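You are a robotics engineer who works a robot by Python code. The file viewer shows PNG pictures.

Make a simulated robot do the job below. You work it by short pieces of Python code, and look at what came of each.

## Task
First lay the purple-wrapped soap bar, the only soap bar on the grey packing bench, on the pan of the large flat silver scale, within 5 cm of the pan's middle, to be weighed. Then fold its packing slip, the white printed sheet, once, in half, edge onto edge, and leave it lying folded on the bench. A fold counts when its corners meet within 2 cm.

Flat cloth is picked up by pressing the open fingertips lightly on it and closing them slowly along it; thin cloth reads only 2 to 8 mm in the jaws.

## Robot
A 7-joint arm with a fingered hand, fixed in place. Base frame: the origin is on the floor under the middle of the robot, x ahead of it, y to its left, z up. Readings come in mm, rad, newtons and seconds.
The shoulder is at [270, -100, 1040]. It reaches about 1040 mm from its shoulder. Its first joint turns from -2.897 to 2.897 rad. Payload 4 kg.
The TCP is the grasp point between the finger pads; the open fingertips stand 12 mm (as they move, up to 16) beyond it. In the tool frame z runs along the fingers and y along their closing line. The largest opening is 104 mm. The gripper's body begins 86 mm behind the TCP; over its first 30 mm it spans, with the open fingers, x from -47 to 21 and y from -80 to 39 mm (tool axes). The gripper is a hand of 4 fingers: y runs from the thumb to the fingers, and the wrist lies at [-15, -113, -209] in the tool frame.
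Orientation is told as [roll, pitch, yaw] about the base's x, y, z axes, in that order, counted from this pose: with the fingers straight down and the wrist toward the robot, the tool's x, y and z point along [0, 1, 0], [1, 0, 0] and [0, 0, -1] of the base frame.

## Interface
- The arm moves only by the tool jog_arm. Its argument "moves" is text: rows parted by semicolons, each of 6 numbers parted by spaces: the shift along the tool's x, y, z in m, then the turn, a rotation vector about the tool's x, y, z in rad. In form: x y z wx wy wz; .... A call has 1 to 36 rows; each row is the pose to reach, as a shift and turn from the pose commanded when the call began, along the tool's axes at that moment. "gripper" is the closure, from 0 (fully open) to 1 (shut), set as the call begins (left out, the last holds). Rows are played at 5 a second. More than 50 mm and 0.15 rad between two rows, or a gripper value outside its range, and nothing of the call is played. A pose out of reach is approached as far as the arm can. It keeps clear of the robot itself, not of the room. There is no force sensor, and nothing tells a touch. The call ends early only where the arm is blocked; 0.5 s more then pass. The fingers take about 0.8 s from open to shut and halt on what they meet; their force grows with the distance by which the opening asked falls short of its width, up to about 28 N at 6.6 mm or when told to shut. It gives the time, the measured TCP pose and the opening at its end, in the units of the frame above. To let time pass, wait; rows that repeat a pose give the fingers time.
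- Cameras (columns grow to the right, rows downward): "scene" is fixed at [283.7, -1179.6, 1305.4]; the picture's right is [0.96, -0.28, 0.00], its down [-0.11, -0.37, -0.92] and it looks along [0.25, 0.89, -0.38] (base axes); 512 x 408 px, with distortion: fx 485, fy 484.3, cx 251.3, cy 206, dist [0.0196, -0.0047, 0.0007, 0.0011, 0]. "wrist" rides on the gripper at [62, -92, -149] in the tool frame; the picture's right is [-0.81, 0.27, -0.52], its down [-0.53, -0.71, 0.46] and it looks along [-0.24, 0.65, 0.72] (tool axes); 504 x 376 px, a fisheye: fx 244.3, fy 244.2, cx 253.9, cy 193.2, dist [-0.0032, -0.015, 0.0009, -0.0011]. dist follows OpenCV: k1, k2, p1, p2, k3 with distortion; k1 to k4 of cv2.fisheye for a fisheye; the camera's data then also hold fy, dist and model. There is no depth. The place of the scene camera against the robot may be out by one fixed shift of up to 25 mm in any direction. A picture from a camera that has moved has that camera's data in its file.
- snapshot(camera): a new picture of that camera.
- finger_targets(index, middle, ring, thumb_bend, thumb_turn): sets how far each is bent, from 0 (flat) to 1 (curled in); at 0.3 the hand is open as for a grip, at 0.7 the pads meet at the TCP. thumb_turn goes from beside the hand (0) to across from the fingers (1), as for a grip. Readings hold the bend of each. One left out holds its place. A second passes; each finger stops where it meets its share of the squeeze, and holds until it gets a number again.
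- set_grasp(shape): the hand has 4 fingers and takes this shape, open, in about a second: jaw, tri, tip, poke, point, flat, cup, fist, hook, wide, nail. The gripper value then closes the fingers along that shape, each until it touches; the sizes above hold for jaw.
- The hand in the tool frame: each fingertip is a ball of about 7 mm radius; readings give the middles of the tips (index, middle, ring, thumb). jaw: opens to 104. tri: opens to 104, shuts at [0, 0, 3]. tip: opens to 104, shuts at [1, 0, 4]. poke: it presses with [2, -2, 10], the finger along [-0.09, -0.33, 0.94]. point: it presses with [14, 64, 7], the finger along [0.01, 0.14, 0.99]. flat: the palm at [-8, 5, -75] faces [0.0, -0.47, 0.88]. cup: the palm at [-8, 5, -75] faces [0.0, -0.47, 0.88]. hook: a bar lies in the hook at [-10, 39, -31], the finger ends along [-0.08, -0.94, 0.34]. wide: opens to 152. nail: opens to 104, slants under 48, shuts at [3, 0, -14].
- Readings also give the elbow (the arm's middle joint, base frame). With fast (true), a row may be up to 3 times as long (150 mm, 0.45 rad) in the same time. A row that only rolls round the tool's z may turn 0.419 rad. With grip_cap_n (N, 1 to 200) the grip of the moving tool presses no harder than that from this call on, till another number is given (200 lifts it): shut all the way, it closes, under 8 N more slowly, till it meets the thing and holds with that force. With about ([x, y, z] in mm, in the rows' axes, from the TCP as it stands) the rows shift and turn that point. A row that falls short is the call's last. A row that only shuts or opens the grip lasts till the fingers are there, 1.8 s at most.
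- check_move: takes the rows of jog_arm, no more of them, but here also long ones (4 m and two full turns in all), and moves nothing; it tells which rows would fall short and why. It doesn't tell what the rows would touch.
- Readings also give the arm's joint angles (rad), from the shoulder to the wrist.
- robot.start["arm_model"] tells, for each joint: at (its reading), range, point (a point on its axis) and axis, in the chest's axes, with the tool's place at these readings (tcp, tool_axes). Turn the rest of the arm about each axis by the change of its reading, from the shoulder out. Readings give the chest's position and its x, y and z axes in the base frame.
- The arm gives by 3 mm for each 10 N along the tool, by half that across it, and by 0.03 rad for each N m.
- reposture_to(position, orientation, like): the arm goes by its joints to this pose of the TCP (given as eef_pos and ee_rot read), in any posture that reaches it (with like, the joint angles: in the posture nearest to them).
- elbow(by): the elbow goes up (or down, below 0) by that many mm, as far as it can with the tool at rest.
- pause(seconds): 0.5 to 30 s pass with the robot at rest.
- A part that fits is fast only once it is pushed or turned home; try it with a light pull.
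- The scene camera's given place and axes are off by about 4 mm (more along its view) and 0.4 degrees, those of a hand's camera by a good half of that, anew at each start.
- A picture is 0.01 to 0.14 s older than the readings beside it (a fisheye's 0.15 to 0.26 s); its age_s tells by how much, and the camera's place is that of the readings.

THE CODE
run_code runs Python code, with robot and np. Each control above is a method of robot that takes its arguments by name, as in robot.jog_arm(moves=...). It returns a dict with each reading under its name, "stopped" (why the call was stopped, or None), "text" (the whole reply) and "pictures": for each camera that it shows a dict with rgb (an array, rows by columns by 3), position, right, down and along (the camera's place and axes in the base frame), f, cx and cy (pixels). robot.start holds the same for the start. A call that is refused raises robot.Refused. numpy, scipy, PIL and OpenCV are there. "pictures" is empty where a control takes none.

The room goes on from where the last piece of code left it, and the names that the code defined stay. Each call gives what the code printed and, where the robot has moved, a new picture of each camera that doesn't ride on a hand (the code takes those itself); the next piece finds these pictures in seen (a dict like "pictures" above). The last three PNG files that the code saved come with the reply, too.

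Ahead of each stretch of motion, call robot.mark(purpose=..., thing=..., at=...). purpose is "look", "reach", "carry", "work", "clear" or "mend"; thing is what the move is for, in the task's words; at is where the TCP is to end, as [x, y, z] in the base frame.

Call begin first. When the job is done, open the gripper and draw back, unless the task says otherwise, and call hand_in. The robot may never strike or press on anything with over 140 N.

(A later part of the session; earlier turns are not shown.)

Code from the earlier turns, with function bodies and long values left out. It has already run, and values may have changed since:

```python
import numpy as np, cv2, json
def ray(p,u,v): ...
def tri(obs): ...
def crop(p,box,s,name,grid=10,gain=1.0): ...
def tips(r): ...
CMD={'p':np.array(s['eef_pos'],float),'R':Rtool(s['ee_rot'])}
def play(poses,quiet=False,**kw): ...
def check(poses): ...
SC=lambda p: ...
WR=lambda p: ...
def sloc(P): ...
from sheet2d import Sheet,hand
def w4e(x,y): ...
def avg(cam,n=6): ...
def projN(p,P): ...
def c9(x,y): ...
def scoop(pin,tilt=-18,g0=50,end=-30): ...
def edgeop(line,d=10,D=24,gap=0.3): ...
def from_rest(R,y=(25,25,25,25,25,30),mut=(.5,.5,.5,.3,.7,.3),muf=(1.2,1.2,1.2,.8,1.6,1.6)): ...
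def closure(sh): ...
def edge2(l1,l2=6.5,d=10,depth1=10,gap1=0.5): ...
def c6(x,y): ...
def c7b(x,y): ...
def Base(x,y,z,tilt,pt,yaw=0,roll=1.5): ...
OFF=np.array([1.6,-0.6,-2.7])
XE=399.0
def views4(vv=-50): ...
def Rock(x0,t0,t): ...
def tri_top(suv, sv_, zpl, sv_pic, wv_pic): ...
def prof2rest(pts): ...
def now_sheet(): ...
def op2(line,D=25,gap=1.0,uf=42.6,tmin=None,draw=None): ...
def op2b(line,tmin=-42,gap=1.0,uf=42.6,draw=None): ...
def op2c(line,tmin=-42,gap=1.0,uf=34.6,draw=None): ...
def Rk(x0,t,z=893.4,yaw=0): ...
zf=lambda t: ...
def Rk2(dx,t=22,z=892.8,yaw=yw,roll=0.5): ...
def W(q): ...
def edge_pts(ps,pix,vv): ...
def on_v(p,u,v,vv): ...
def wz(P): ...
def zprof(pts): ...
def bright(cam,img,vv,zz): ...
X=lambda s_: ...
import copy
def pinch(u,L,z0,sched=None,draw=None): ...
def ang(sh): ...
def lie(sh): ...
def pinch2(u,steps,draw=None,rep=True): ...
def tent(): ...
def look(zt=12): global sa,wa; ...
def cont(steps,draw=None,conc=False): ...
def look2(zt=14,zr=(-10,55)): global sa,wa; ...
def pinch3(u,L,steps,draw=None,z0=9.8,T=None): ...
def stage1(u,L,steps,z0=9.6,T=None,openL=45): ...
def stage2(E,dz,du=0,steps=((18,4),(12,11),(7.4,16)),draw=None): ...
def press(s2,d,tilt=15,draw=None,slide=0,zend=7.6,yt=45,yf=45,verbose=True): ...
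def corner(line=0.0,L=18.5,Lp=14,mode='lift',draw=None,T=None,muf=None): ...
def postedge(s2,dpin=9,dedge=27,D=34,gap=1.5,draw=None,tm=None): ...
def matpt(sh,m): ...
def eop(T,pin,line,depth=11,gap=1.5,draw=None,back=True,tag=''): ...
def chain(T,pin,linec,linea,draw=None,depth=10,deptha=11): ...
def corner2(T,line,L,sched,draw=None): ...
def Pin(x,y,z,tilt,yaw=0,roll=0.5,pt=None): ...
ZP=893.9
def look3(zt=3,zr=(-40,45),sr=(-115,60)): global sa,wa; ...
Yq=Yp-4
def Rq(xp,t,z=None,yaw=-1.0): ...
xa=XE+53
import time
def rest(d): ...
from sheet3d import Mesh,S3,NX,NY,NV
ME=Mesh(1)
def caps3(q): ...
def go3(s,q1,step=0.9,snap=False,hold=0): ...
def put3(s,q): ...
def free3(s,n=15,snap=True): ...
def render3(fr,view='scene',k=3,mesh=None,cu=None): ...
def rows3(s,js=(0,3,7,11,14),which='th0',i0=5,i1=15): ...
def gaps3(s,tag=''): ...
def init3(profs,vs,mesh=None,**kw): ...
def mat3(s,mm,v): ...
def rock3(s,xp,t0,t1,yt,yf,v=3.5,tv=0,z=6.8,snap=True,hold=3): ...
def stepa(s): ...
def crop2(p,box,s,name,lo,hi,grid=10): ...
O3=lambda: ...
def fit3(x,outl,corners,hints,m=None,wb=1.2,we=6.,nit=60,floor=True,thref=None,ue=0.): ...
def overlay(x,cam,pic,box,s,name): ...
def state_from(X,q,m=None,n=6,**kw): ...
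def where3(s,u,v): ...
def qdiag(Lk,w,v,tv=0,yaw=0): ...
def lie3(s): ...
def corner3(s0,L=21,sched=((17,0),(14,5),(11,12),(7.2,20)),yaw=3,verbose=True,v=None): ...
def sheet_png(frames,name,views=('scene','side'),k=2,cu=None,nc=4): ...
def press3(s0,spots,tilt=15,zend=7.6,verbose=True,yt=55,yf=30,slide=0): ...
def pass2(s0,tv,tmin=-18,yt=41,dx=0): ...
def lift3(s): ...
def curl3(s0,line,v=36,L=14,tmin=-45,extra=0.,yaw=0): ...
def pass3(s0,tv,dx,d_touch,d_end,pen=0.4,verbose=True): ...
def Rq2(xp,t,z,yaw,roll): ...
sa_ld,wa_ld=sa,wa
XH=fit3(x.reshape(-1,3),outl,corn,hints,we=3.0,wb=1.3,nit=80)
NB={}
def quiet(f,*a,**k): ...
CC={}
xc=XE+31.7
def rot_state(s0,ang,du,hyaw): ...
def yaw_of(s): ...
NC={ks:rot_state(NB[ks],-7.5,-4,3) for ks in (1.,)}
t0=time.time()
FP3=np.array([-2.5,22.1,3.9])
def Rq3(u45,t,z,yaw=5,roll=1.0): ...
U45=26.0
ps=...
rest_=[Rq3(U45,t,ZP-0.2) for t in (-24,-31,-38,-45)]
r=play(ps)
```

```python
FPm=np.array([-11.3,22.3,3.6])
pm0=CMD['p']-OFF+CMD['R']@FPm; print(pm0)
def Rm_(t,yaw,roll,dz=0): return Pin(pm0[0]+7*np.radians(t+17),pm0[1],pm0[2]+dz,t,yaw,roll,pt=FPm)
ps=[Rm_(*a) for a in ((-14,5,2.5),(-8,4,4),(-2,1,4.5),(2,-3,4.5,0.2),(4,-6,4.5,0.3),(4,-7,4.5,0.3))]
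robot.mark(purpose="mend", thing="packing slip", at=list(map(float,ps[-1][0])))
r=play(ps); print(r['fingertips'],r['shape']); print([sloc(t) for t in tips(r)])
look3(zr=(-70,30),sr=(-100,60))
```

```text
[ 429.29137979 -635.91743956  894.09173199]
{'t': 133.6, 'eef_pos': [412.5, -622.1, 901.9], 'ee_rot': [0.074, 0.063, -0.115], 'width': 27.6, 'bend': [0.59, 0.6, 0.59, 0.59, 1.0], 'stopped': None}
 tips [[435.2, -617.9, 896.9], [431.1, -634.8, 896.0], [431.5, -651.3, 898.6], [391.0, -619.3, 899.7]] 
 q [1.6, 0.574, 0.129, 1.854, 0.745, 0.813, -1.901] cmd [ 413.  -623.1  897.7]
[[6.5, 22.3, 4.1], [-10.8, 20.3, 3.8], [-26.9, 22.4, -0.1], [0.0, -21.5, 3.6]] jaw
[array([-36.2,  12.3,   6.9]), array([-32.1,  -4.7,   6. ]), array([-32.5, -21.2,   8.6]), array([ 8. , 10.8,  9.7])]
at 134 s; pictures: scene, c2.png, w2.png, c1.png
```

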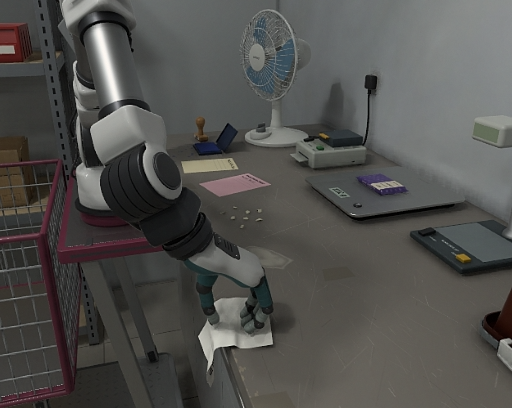

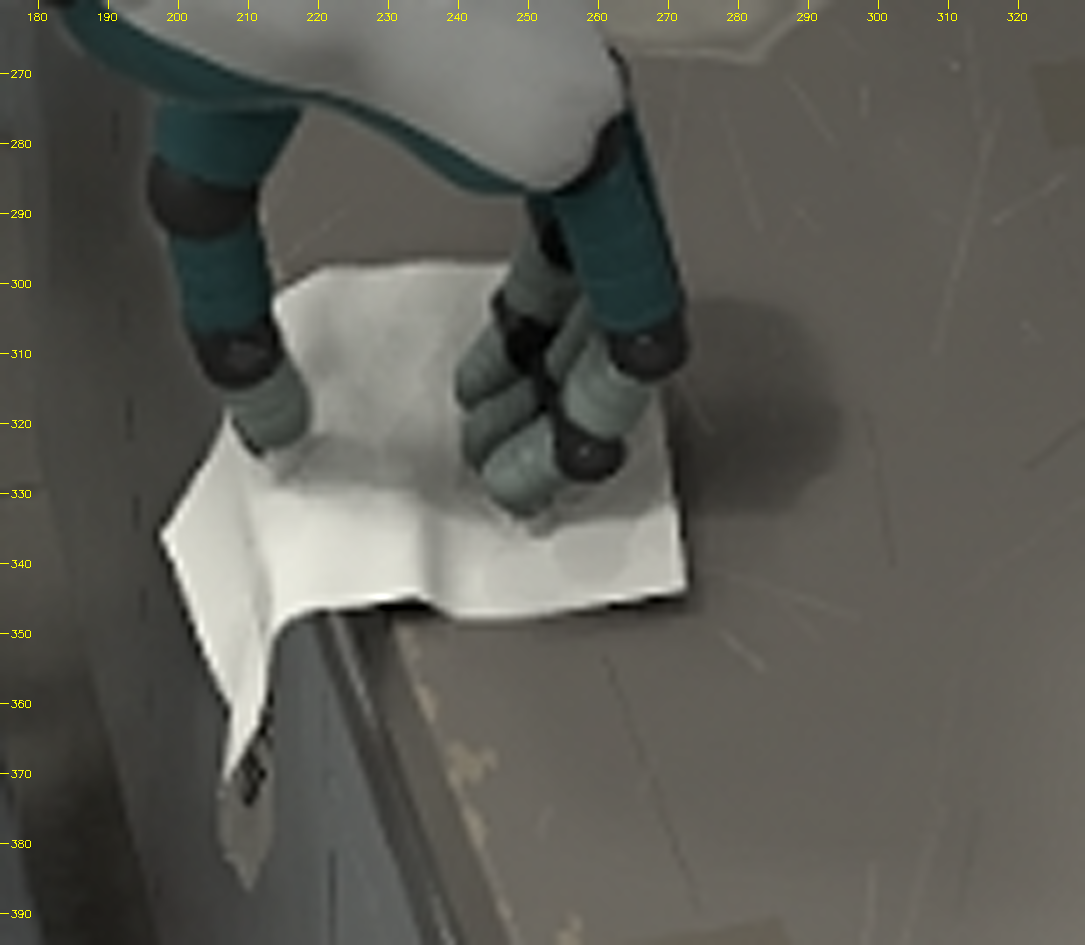

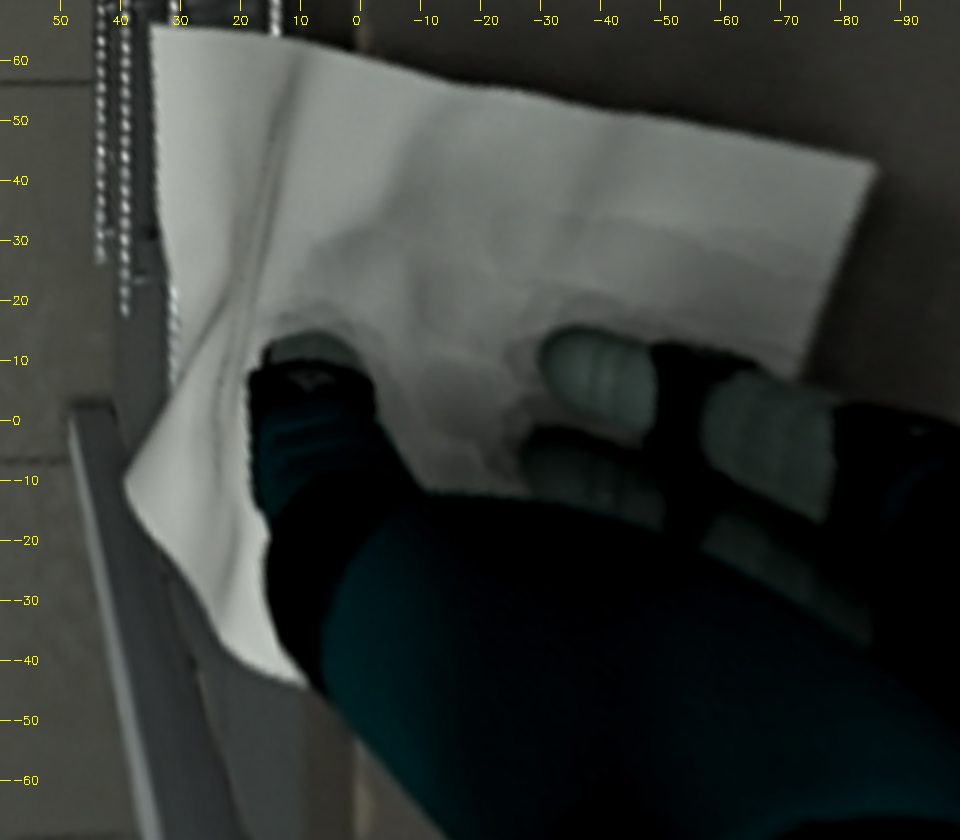

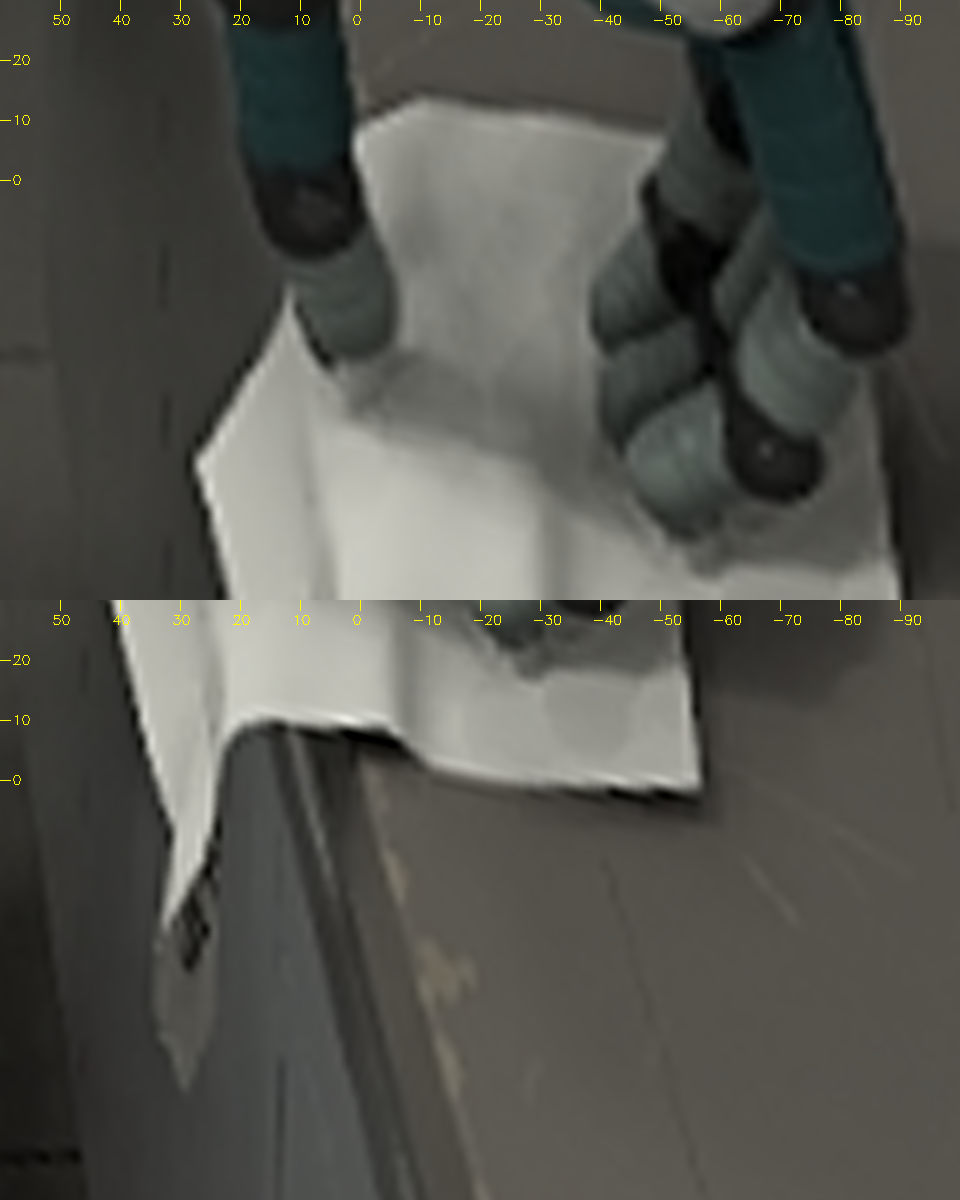

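```python
FP3=np.array([-2.2,21.5,3.9])
pq0=CMD['p']-OFF+CMD['R']@FP3; print(pq0)
def Rn_(t,yaw,roll,z,dx=0): return Pin(pq0[0]+dx+7*np.radians(t-4),pq0[1],z,t,yaw,roll,pt=FP3)
ps=[Rn_(*a) for a in ((7,-7,2,ZP+0.3),(10,-7,0.5,ZP),(11,-4,0.5,ZP),(11,0,0.5,ZP),(11,3,0.5,ZP),(11,4,0.5,ZP))]
robot.mark(purpose="mend", thing="packing slip", at=list(map(float,ps[-1][0])))
r=play(ps); print(r['fingertips'],r['shape']); print([sloc(t) for t in tips(r)])
look3(zr=(-70,30),sr=(-100,60))
```

```text
[ 432.1520604  -626.79434483  894.86299624]
{'t': 135.1, 'eef_pos': [413.4, -625.2, 903.5], 'ee_rot': [0.006, 0.184, 0.066], 'width': 28.4, 'bend': [0.59, 0.59, 0.59, 0.59, 1.0], 'stopped': None}
 tips [[434.1, -617.3, 895.4], [434.7, -635.1, 896.3], [437.1, -650.6, 899.3], [391.7, -626.6, 903.9]] 
 q [1.513, 0.567, 0.094, 1.815, 0.578, 0.822, -1.911] cmd [ 414.1 -626.7  899.1]
[[6.5, 22.3, 4.1], [-11.3, 21.6, 3.2], [-26.9, 22.4, -0.1], [0.0, -21.5, 3.6]] jaw
[array([-35.1,  12.9,   5.4]), array([-35.7,  -4.9,   6.3]), array([-38.1, -20.4,   9.3]), array([ 7.3,  3.5, 13.9])]
at 135 s; pictures: scene, c2.png, w2.png, c1.png
```

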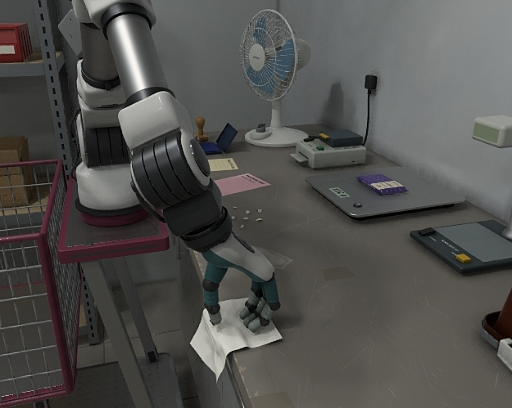

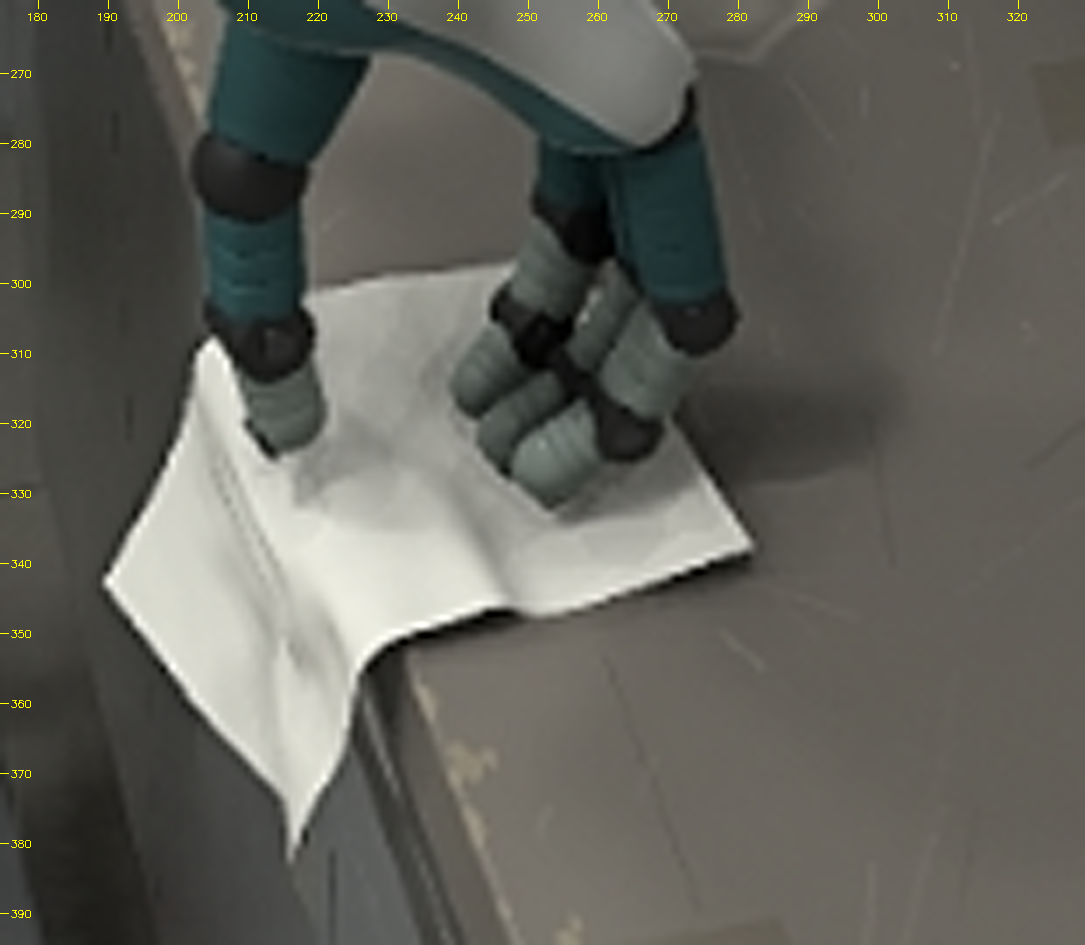

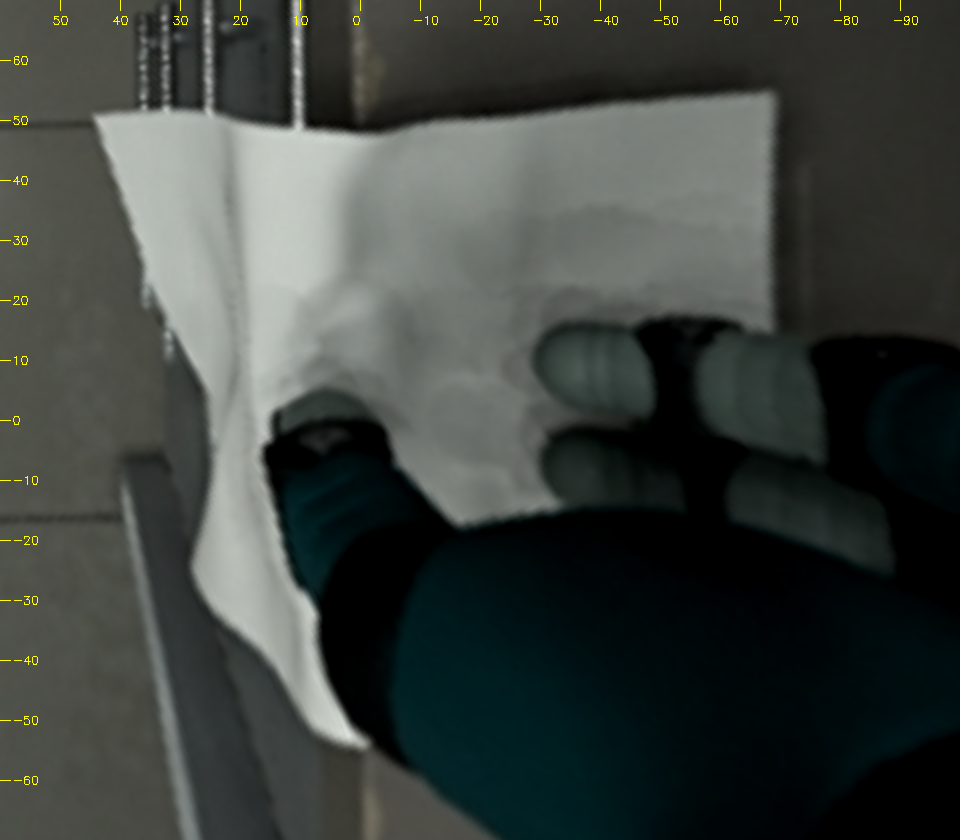

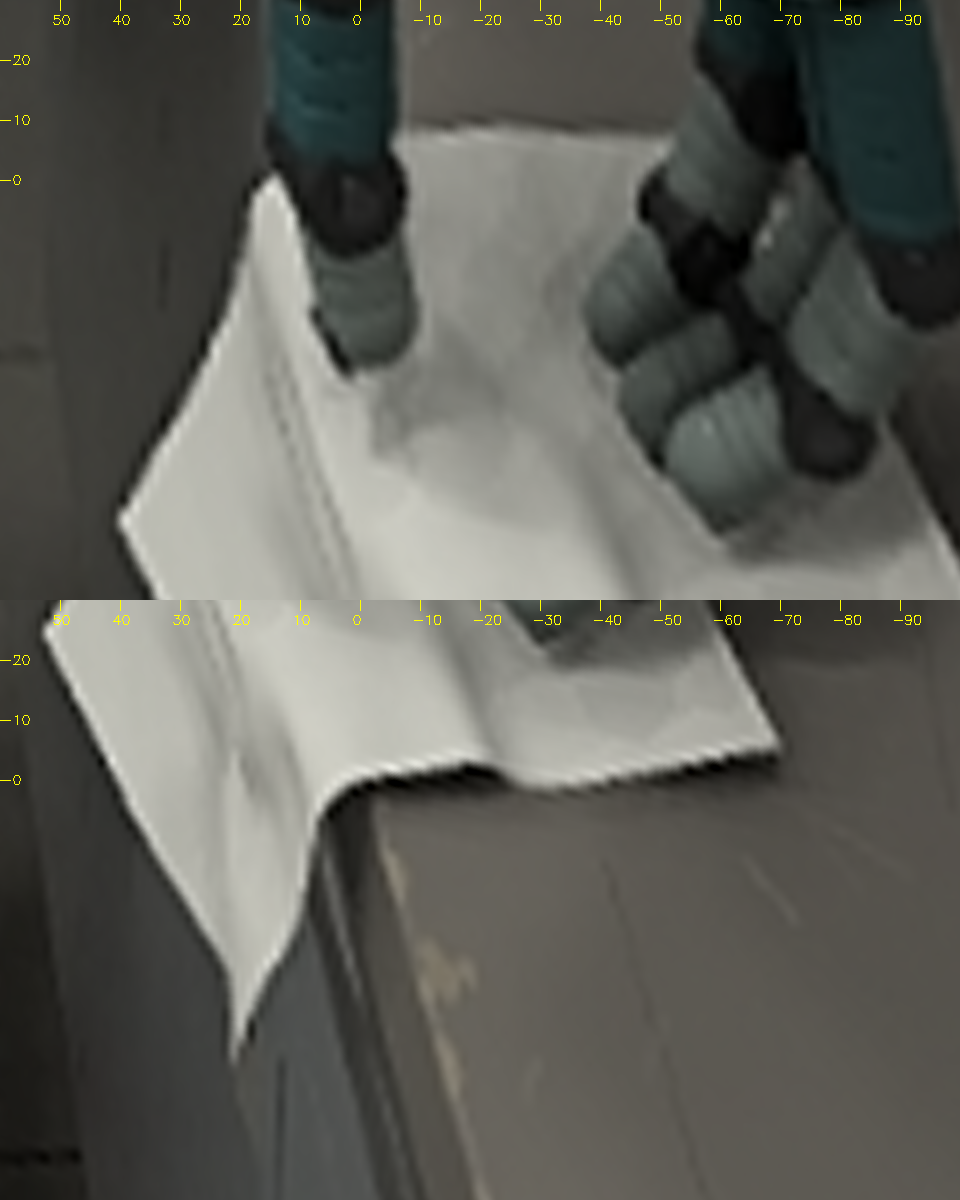

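```python
sa=avg('scene',8); wa=avg('wrist',6); sa_c,wa_c=sa,wa
crop2(sa,(183,288,295,398),9,'c1.png',70,250,grid=5)
crop2(wa,(125,150,320,340),5,'w2.png',50,210)
# slab thickness from the low wrist view
for px in ((100,190),(140,232),(330,322),(380,340)):
    c_=WR(wa_ld); d=ray(c_,*px); o=np.array(c_['position']); print(px,(o+d*(XE-o[0])/d[0]-O3()).round(1))
crop(wa_ld,(60,150,420,370),3,'c2.png',grid=20,gain=1.8)
```

```text
(100, 190) [  0.  116.1 -12.7]
(140, 232) [  0.   76.9 -24.6]
(330, 322) [  0.  -92.7 -20.2]
(380, 340) [   0.  -173.1  -21.8]
at 135 s; pictures: c1.png, w2.png, c2.png
```

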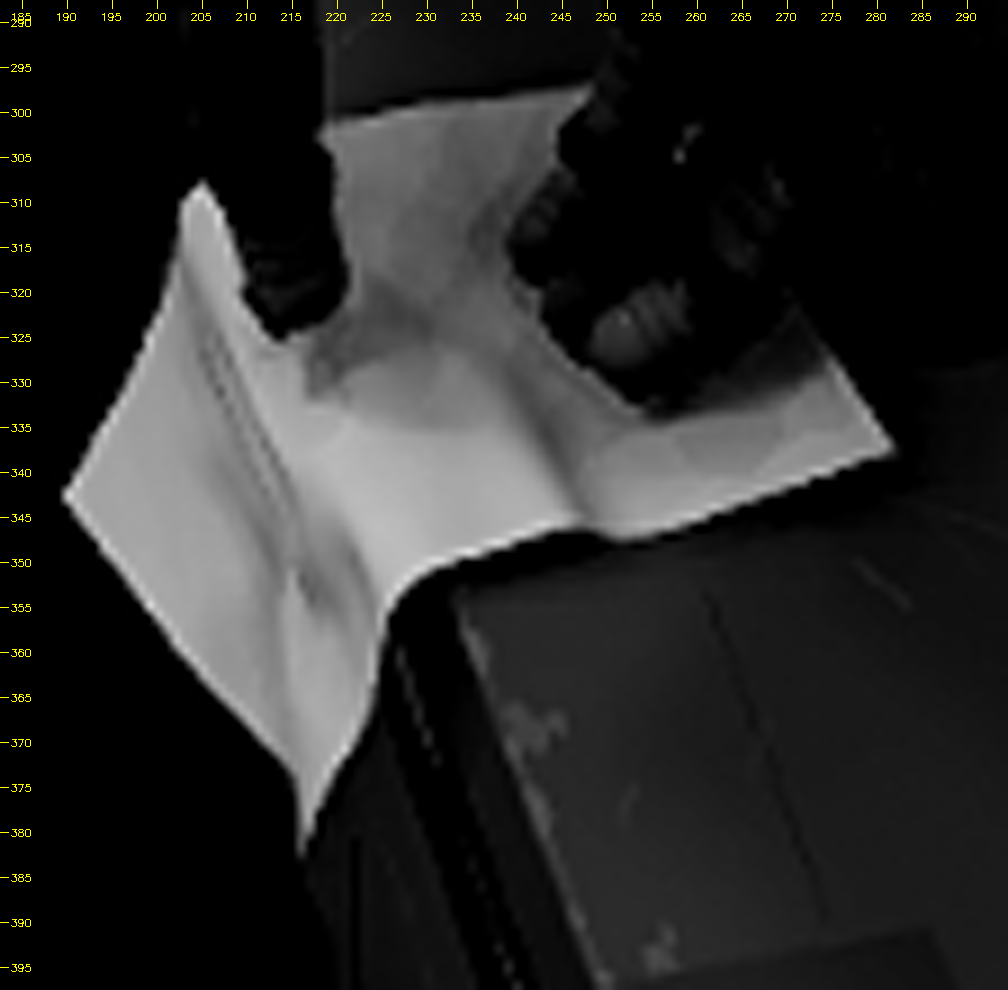

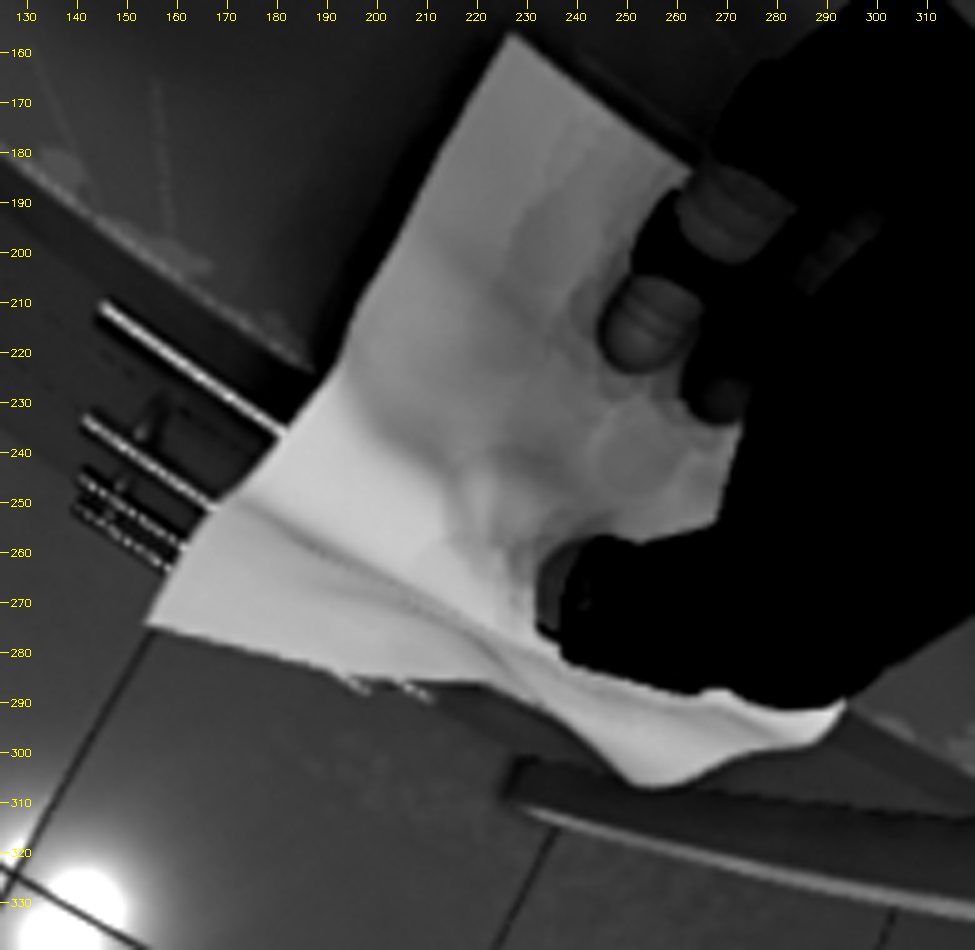

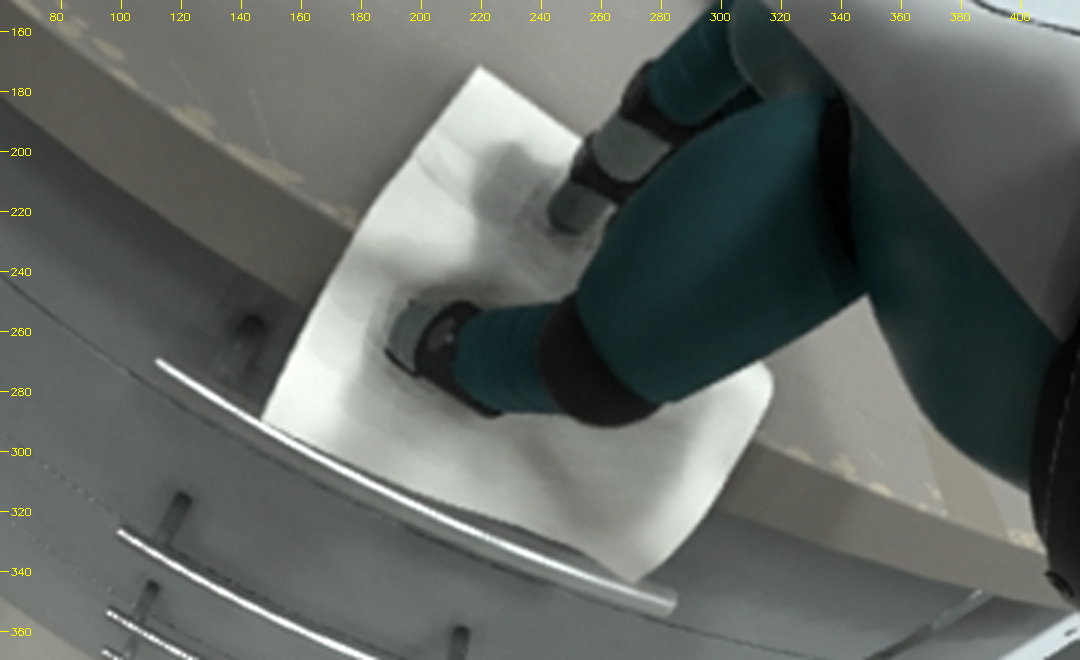

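```python
for px in ((100,208),(140,239),(330,330),(380,348),(140,197),(330,306)):
    c_=WR(wa_ld); d=ray(c_,*px); o=np.array(c_['position']); print(px,(o+d*(XE-o[0])/d[0]-O3()).round(1))
print('handle end',tri([WR(wa_ld),WR(wa_c)],[(112,270),(145,210.5)]) if False else '')
def tri2(c1,p1,c2,p2):
    o1,o2=np.array(c1['position']),np.array(c2['position']); d1,d2=ray(c1,*p1),ray(c2,*p2); t=np.linalg.lstsq(np.c_[d1,-d2],o2-o1,rcond=None)[0]; a,b=o1+t[0]*d1,o2+t[1]*d2; return ((a+b)/2-O3()).round(1),np.linalg.norm(a-b).round(1)
print('handle end',tri2(WR(wa_ld),(112,270),WR(wa_c),(145,210.5)))
cS,cW=SC(sa),WR(wa)
outl=[(cS,'+y',[(193,336),(197.5,328),(201,320),(202.7,310),(205,307.3),(219,300.8),(230,298.6),(240,297.7),(248,296.8)],1),
(cS,'near',[(196,351.7),(203,361),(210,368.8)],1),
(cS,'-y',[(219,375.5),(223,368.7),(224.7,361),(226,355.5),(230,351.7),(238,349),(246,346.5),(252,347.7),(262,345.3),(272,341.7)],1),
(cS,'far',[(275,327),(271,321.5)],1),
(cW,'+y',[(160,261),(167,251.5),(182,236),(192,223),(196,211),(204,198),(215,176)],.6),
(cW,'near',[(172,279),(190,283),(205,285.5)],.6),
(cW,'-y',[(260,306.5),(273,301),(287,298.5),(293.5,291)],.6),(cW,'far',[(245,169.5),(263,183)],.6)]
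corn=[(cS,14*NX,(189.2,342.7),1),(cS,20,(282.2,337.6),1),(cW,14*NX,(153.5,274.3),.6),(cW,14*NX+20,(227,155.7),.6)]
hints=[(35,13,0.5,2),(36,-5,0.5,2),(38,-21,1.5,.7),(1,5,2,.5),(20,5,3,.5)]
x=XH.copy(); x[:,0]-=11
XI=fit3(x,outl,corn,hints,we=3.0,wb=1.3,nit=80)
overlay(XI,cS,sa,(183,288,295,398),7,'c1.png'); overlay(XI,cW,wa,(125,150,320,340),4,'w2.png')
s=S3(ME,XI); s.snap(); rows3(s,i0=2); sheet_png(s.frames,'m1.png',k=3,views=('top','side')); print(s.grid()[[0,7,14]][:,[0,8,10,15,20]].round(0)); print(where3(s,35.4,4),yaw_of(s))
```

```text
(100, 208) [  0.  112.3 -27.1]
(140, 239) [  0.   75.  -30.6]
(330, 330) [   0.  -102.4  -29.7]
(380, 348) [   0.  -190.7  -34.1]
(140, 197) [ 0.  86.1  1.8]
(330, 306) [  0.  -76.   -3.4]
handle end 
handle end (array([  15.6,   93.3, -106.1]), np.float64(0.4))
rms px 0.36 strain rms 0.002 max 0.010
   m      15   22   30   37   44   52   59   67   74   81   89   96  104  111
 v -52    -3   -4  -12   -5   15    3   -8  -38  -27   -3  -10  -18   20    3  sum(52..96) -101
 v -30     0   -2   -5   -5   -2   -4  -13  -33  -17   -7   -6   -5    3    5  sum(52..96) -85
 v  +0     7    4    1   -3   -7  -11  -19  -42  -11    1   -2   -4    0    6  sum(52..96) -89
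 v +30     8    9    8    3   -3  -11  -20  -30  -20   -9   -1   -1   -1    1  sum(52..96) -91
 v +52     3    5    4    9    7   -7  -21  -18  -20  -25    6    0   -5   -2  sum(52..96) -84
[[[-21. -52. -66.]
  [ -9. -55.  -8.]
  [ -1. -55.   3.]
  [ 35. -52.   0.]
  [ 72. -50.   5.]]

 [[-24.  -0. -62.]
  [-16.  -3.  -4.]
  [ -5.  -3.   3.]
  [ 32.  -0.   1.]
  [ 69.   2.   2.]]

 [[-42.  48. -54.]
  [-18.  49.  -0.]
  [ -8.  49.  10.]
  [ 29.  51.   9.]
  [ 65.  54.   8.]]]
114.5 3.3
at 135 s; pictures: c1.png, w2.png, m1.png
```

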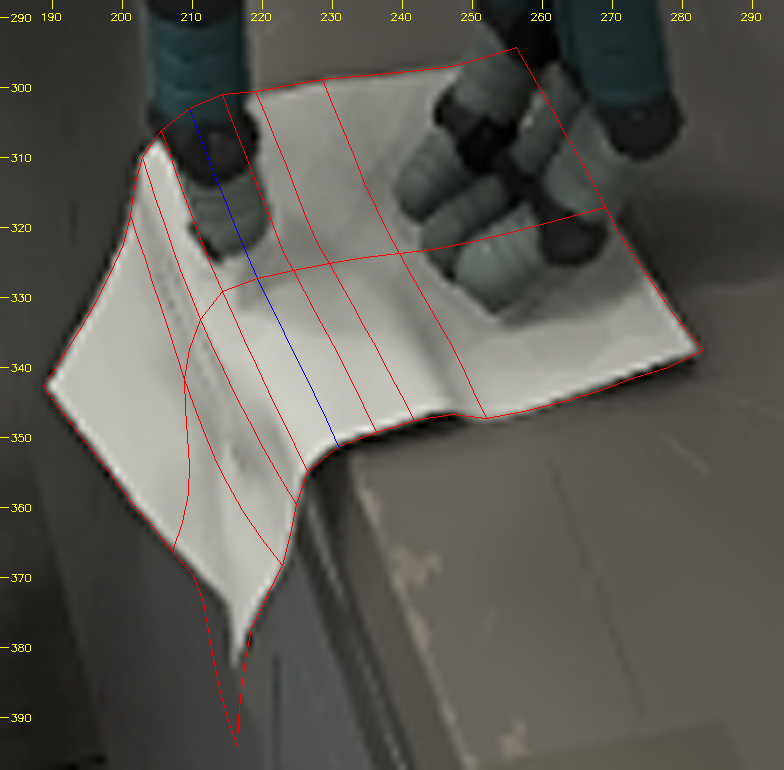

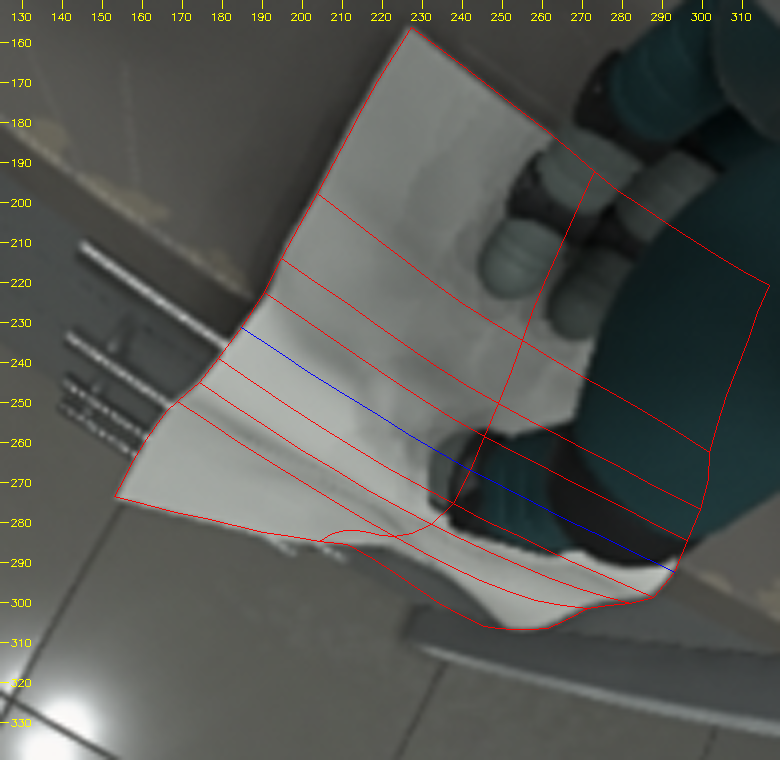

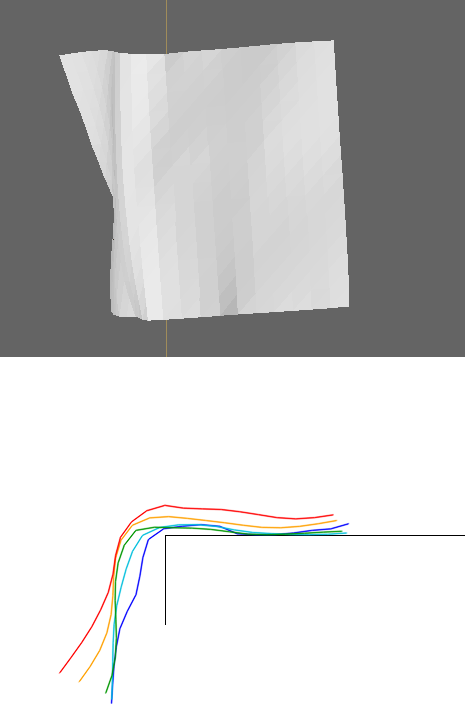

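```python
def mk(X,q,ks,prev=None):
    s=state_from(X,q,ks=ks,kc=2.)
    if prev is not None:
        k=(ME.hm[:,0]<38); s.th0[k]=0.5*s.th0[k]+0.5*prev.th0[k]; k=(ME.hm[:,0]<30)&(ME.hm[:,1]<-20); s.th0[k]=prev.th0[k]; s.settle(25)
    return s
ND={ks:mk(XI,[35.4,4,6.8,11,21.5,21.5,0,4],ks,NB[ks]) for ks in (1.,4.)}
def corner4(s0,line,Ls,sched,yaw=-2,L=21.8,reseat=True,off=2.5):
    s=copy.deepcopy(s0); s.frames=[]; v=s.q[1]; pm=where3(s,s.q[0],v); t0=s.q[3]
    t=-35.
    for _ in range(20):
        uf=pm+6.3*np.radians(t-t0)-line; t=-np.degrees(np.arccos(min(1,(uf+7.3)/(2*L))))
    go3(s,[uf+6.3*np.radians(t0-t),v,6.8,t0,L,L,0,yaw],step=0.5,hold=2)
    for a in np.linspace(t0,t,6)[1:]: go3(s,[uf+6.3*np.radians(a-t),v,6.8,a,L,L,0,yaw])
    s.settle(3); s.snap(); w0=np.sqrt(2)*6.8
    if reseat:
        q=s.q.copy(); q[0]-=off; q[2]+=off; go3(s,q,step=0.5); go3(s,qdiag(Ls,w0-Ls+off*1.41,v,0,yaw),step=0.6,snap=True,hold=2); go3(s,qdiag(Ls,w0-Ls,v,0,yaw),step=0.5,hold=2)
    for Lk,o in sched: go3(s,qdiag(Lk,w0-Lk+o,v,0,yaw),step=0.6,snap=True,hold=2)
    go3(s,qdiag(sched[-1][0],75,v,0,yaw),step=1.8,hold=3); print('tilt %.0f uf %.1f'%(t,uf),'held z',s.x[:,2].mean().round())
    return lie3(s)
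t0=time.time()
for key in ((77,21,((17,0),(14,5),(11,12),(7.2,20))),(77,17,((13,0),(11,4),(9,9),(7.2,16))),(80,17,((13,0),(11,4),(9,9),(7.2,16)))):
    c=corner4(ND[1.],*key); rows3(c,js=(0,7,14)); p_=press3(c,[(7,-22),(6,36)],verbose=False); CC[key]=c,p_; rows3(p_,js=(0,7,14)); print(key,round(time.time()-t0))
k=list(CC)[-2]; sheet_png(CC[k][0].frames+CC[k][1].frames[-1:],'m1.png')
```

```text
dev from fit [3.2 2.3 5.9] rms 3.2
dev from fit [ 9.9  4.  10.8] rms 6.1
tilt -17 uf 34.4 held z 34.0
  lying gap -y 12.9 +y 17.6 [[8.0, -4.0, 9.0], [-9.0, -10.0, 12.0]] h 21
   m      37   44   52   59   67   74   81   89   96  104  111
 v -52    -3   16    1  -16  -53  -45  -51  -17  -21   18    1  sum(52..96) -202
 v  +0    -8   -9  -14  -12  -31  -20 -103   -3   -6   -1   14  sum(52..96) -189
 v +52     8    6   -7  -19  -19  -26 -123    1   -2   -6   -4  sum(52..96) -193
  press 7 -22 gap -y 5.4 +y 20.3 [[5.0, -3.0, 0.0], [-9.0, -9.0, 16.0]] h 19
  press 6 36 gap -y 5.9 +y 19.0 [[5.0, -3.0, 0.0], [-10.0, -10.0, 12.0]] h 16
   m      37   44   52   59   67   74   81   89   96  104  111
 v -52     0   16    5    4  -16 -119  -44  -13  -18   18    1  sum(52..96) -201
 v  +0    -5   -6  -10   -9   -4  -62 -104    1   -3    1   15  sum(52..96) -191
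 v +52     9    8   -4  -15  -13  -19 -149    7    2   -6   -2  sum(52..96) -191
(77, 21, ((17, 0), (14, 5), (11, 12), (7.2, 20))) 13
tilt -17 uf 34.4 held z 32.0
  lying gap -y 10.1 +y 17.2 [[6.0, -4.0, 7.0], [-10.0, -9.0, 11.0]] h 20
   m      37   44   52   59   67   74   81   89   96  104  111
 v -52    -2   16    1  -14  -52  -44  -58  -17  -21   18    1  sum(52..96) -204
 v  +0    -8   -9  -13  -22  -19  -17 -114    0   -4   -1   13  sum(52..96) -190
 v +52     8    5   -7  -20  -16  -25 -121   -3   -3   -6   -4  sum(52..96) -194
  press 7 -22 gap -y 4.3 +y 19.6 [[3.0, -2.0, 1.0], [-10.0, -8.0, 15.0]] h 18
  press 6 36 gap -y 4.5 +y 18.6 [[3.0, -3.0, 2.0], [-11.0, -8.0, 12.0]] h 16
   m      37   44   52   59   67   74   81   89   96  104  111
 v -52    -1   16    4   -4    5 -115  -56  -14  -20   18    1  sum(52..96) -201
 v  +0    -5   -6   -9  -17   -2  -46 -116    1   -3    0   14  sum(52..96) -192
 v +52     9    7   -4  -16  -10  -16 -152    6    1   -6   -3  sum(52..96) -190
(77, 17, ((13, 0), (11, 4), (9, 9), (7.2, 16))) 27
tilt -32 uf 29.8 held z 33.0
  lying gap -y 27.3 +y 32.3 [[17.0, -5.0, 21.0], [0.0, -11.0, 30.0]] h 32
   m      37   44   52   59   67   74   81   89   96  104  111
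 v -52    -3   17   -2  -25  -64  -48  -14  -16  -20   18    1  sum(52..96) -189
 v  +0    -9  -10  -14  -10  -22  -77  -42   -2   -5   -1   13  sum(52..96) -172
 v +52     8    6   -7  -20  -22  -46  -93    6    1   -5   -3  sum(52..96) -179
  press 7 -22 gap -y 12.3 +y 25.9 [[12.0, -2.0, 0.0], [-2.0, -11.0, 23.0]] h 25
  press 6 36 gap -y 11.1 +y 17.1 [[11.0, -1.0, 0.0], [-0.0, -8.0, 15.0]] h 19
   m      37   44   52   59   67   74   81   89   96  104  111
 v -52     1   17    9    2  -74 -107   -7  -10  -17   18    1  sum(52..96) -203
 v  +0    -5   -6   -8   -5  -21 -121  -35    4   -1    1   14  sum(52..96) -186
 v +52     8    7   -3  -12   11 -133  -71   14    7   -3   -1  sum(52..96) -185
(80, 17, ((13, 0), (11, 4), (9, 9), (7.2, 16))) 40
at 135 s; pictures: m1.png
```

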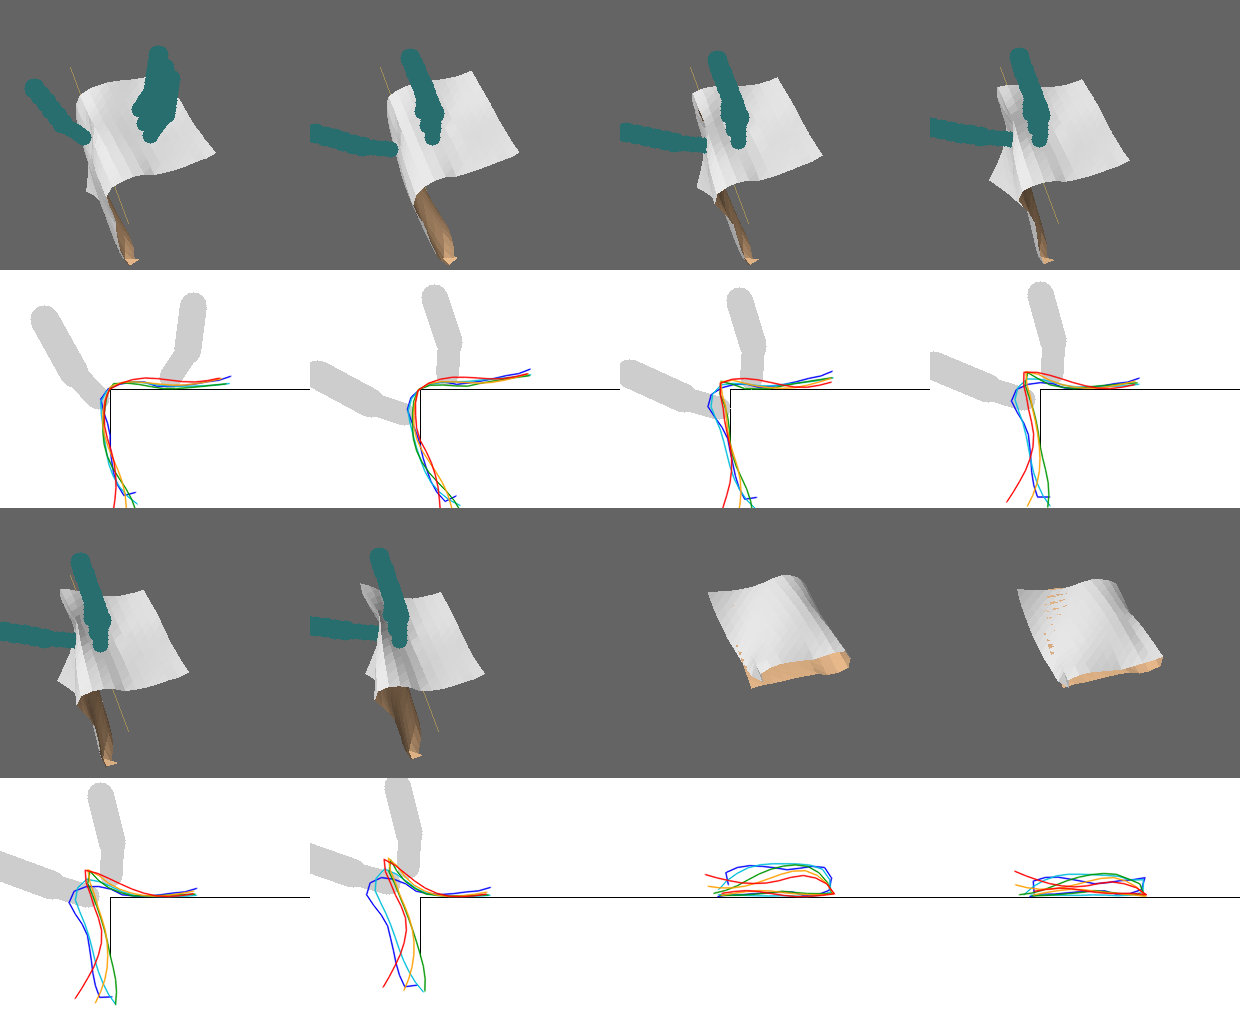

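```python
SCH={17:((13,0),(11,4),(9,9),(7.2,16)),14:((11.5,1),(9.5,4),(8,8),(7.2,12))}
def cen(s):
    G=s.grid(); o=[]
    for j in (0,7,14): o.append(round(7.4*(7+ (lambda u:(lambda w:(w*np.arange(8)).sum()/w.sum())(np.exp((u-u.max())/1.5)))(G[j,7:15,0]))))
    return o
def trial(ks,line,Ls,yaw,L=24.5):
    c,o=quiet(corner4,ND[ks],line,Ls,SCH[Ls],yaw=yaw,L=L); p_,o2=quiet(press3,c,[(7,-22),(6,36)],verbose=False)
    print((ks,line,Ls,yaw),o.replace('\n',' '),cen(c),'|',o2.strip().split('\n')[-1],cen(p_),flush=True); CC[ks,line,Ls,yaw]=c,p_
t0=time.time()
for a in ((1.,77,17,-2),(1.,77,17,-6),(1.,79,17,-6),(1.,77,14,-6),(1.,79,14,-6),(1.,75,14,-4)): trial(*a)
print(time.time()-t0)
```

```text
(1.0, 77, 17, -2) tilt -36 uf 32.3 held z 30.0   lying gap -y 51.7 +y 56.1 [[31.0, 2.0, 41.0], [30.0, -3.0, 48.0]] h 49  [66, 66, 67] |   press 6 36 gap -y 22.5 +y 26.9 [[22.0, 2.0, 4.0], [17.0, -3.0, 20.0]] h 21 [67, 67, 67]
(1.0, 77, 17, -6) tilt -36 uf 32.3 held z 32.0   lying gap -y 59.1 +y 65.5 [[36.0, 0.0, 47.0], [35.0, -5.0, 55.0]] h 56  [65, 66, 67] |   press 6 36 gap -y 24.5 +y 24.6 [[24.0, 1.0, 3.0], [16.0, -5.0, 18.0]] h 19 [66, 67, 67]
(1.0, 79, 17, -6) tilt -41 uf 29.8 held z 30.0   lying gap -y 54.1 +y 59.3 [[33.0, 2.0, 43.0], [32.0, -3.0, 50.0]] h 50  [65, 66, 67] |   press 6 36 gap -y 23.2 +y 26.2 [[23.0, 2.0, 3.0], [17.0, -4.0, 19.0]] h 20 [67, 67, 67]
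(1.0, 77, 14, -6) tilt -36 uf 32.3 held z 28.0   lying gap -y 53.5 +y 59.0 [[32.0, 2.0, 43.0], [31.0, -3.0, 50.0]] h 50  [66, 66, 67] |   press 6 36 gap -y 23.1 +y 26.3 [[23.0, 2.0, 3.0], [17.0, -4.0, 20.0]] h 20 [67, 67, 67]
(1.0, 79, 14, -6) tilt -41 uf 29.8 held z 29.0   lying gap -y 55.3 +y 60.8 [[33.0, 2.0, 44.0], [33.0, -3.0, 51.0]] h 52  [65, 66, 67] |   press 6 36 gap -y 24.0 +y 25.8 [[24.0, 1.0, 3.0], [17.0, -4.0, 19.0]] h 20 [67, 67, 67]
(1.0, 75, 14, -4) tilt -30 uf 34.9 held z 28.0   lying gap -y 59.2 +y 67.8 [[35.0, 2.0, 47.0], [37.0, -3.0, 56.0]] h 57  [65, 66, 66] |   press 6 36 gap -y 24.1 +y 25.1 [[24.0, 2.0, 3.0], [17.0, -4.0, 18.0]] h 19 [67, 67, 67]
87.0339949131012
at 135 s; pictures: none, as the robot has not moved
```

```python
def q_th(ut,zt,t,Lk,v,yaw):
    H=hand([0,0,t,Lk,Lk]); f=ut+1j*zt+H[4]-H[0]; return [f.real,v,f.imag,t,Lk,Lk,0,yaw]
def corner5(s0,line,dep,sched,yaw=-2,mu=None,rec=True):
    s=copy.deepcopy(s0); s.frames=[]; v=s.q[1]; pm=where3(s,s.q[0],v); t0=s.q[3]
    if mu: s.mut,s.muf=mu
    t=-26.
    for _ in range(8):
        uf=pm+6.3*np.radians(t-t0)-line; t=-np.degrees(np.arctan2(dep+6.8,uf+7.1)); L=np.hypot(dep+6.8,uf+7.1)/2
    go3(s,[uf+6.3*np.radians(t0-t),v,6.8,t0,L,L,0,yaw],step=0.5,hold=2)
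    for a in np.linspace(t0,t,6)[1:]: go3(s,[uf+6.3*np.radians(a-t),v,6.8,a,L,L,0,yaw])
    go3(s,q_th(-6.9,-dep,t,L,v,yaw),hold=2,snap=True)
    d2=dep
    for a in np.linspace(t,-45,4)[1:]: d2=dep-6.6*np.radians(t-a)*0; go3(s,q_th(-6.9,-d2,a,L,v,yaw))
    s.snap(); Ls=(d2+6.8)/np.sqrt(2)
    go3(s,q_th(-6.9,-d2,-45,Ls,v,yaw),step=0.6,hold=2,snap=True); w0=np.sqrt(2)*6.8
    far=s.grid()[[0,7,14],20,0].round(0)
    for Lk,o in sched: go3(s,qdiag(Lk,w0-Lk+o,v,0,yaw),step=0.6,snap=True,hold=2)
    go3(s,qdiag(sched[-1][0],75,v,0,yaw),step=1.8,hold=3); print('tilt %.0f uf %.1f L %.1f Ls %.1f'%(t,uf,L,Ls),'far',far,'z',s.x[:,2].mean().round())
    return lie3(s)
def trial5(ks,line,dep,yaw,mu=None,sch=((11.5,1),(9.5,5),(7.2,12))):
    c,o=quiet(corner5,ND[ks],line,dep,sch,yaw=yaw,mu=mu); p_,o2=quiet(press3,c,[(7,-22),(6,36)],verbose=False)
    print((ks,line,dep,yaw,mu),o.replace('\n',' '),cen(c),'|',o2.strip().split('\n')[-1],cen(p_),flush=True); CC[ks,line,dep,yaw,mu]=c,p_
t0=time.time()
for a in ((1.,75,13,-3),(1.,77,13,-3),(1.,79,13,-3),(1.,77,10,-3),(1.,77,16,-3),(1.,77,13,-7)): trial5(*a)
print(time.time()-t0)
k=(1.,77,13,-3,None); sheet_png(CC[k][0].frames+CC[k][1].frames[-1:],'m1.png')
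```

```text
(1.0, 75, 13, -3, None) tilt -25 uf 35.6 L 23.5 Ls 14.0 far [73. 72. 71.] z 28.0   lying gap -y 33.8 +y 38.1 [[19.0, -2.0, 28.0], [10.0, -7.0, 36.0]] h 37  [68, 72, 74] |   press 6 36 gap -y 18.0 +y 15.8 [[18.0, -3.0, 3.0], [3.0, -9.0, 13.0]] h 16 [68, 73, 74]
(1.0, 77, 13, -3, None) tilt -26 uf 33.4 L 22.6 Ls 14.0 far [70. 67. 64.] z 30.0   lying gap -y 28.9 +y 33.4 [[17.0, -6.0, 23.0], [-2.0, -12.0, 31.0]] h 33  [69, 74, 80] |   press 6 36 gap -y 11.8 +y 20.0 [[11.0, -4.0, 1.0], [-4.0, -11.0, 16.0]] h 20 [74, 74, 78]
(1.0, 79, 13, -3, None) tilt -27 uf 31.3 L 21.6 Ls 14.0 far [68. 66. 63.] z 28.0   lying gap -y 17.8 +y 22.6 [[9.0, -4.0, 14.0], [-8.0, -10.0, 19.0]] h 25  [74, 79, 81] |   press 6 36 gap -y 7.5 +y 19.7 [[6.0, -4.0, 1.0], [-11.0, -11.0, 12.0]] h 16 [74, 79, 81]
(1.0, 77, 10, -3, None) tilt -22 uf 33.8 L 22.1 Ls 11.9 far [70. 68. 65.] z 27.0   lying gap -y 40.6 +y 48.7 [[24.0, -7.0, 32.0], [6.0, -14.0, 46.0]] h 47  [67, 74, 79] |   press 6 36 gap -y 18.7 +y 25.2 [[17.0, -8.0, 2.0], [-6.0, -17.0, 18.0]] h 20 [69, 74, 80]
(1.0, 77, 16, -3, None) tilt -30 uf 33.0 L 23.1 Ls 16.1 far [71. 69. 66.] z 32.0   lying gap -y 32.0 +y 36.2 [[19.0, -5.0, 25.0], [4.0, -11.0, 34.0]] h 36  [68, 73, 75] |   press 6 36 gap -y 16.9 +y 15.7 [[16.0, -4.0, 3.0], [-0.0, -10.0, 13.0]] h 16 [69, 74, 74]
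(1.0, 77, 13, -7, None) tilt -26 uf 33.4 L 22.6 Ls 14.0 far [69. 67. 64.] z 28.0   lying gap -y 33.9 +y 41.5 [[18.0, -6.0, 28.0], [1.0, -12.0, 40.0]] h 42  [69, 74, 80] |   press 6 36 gap -y 16.2 +y 23.3 [[14.0, -8.0, 1.0], [-8.0, -15.0, 16.0]] h 19 [72, 74, 81]
75.74758672714233
at 135 s; pictures: m1.png
```

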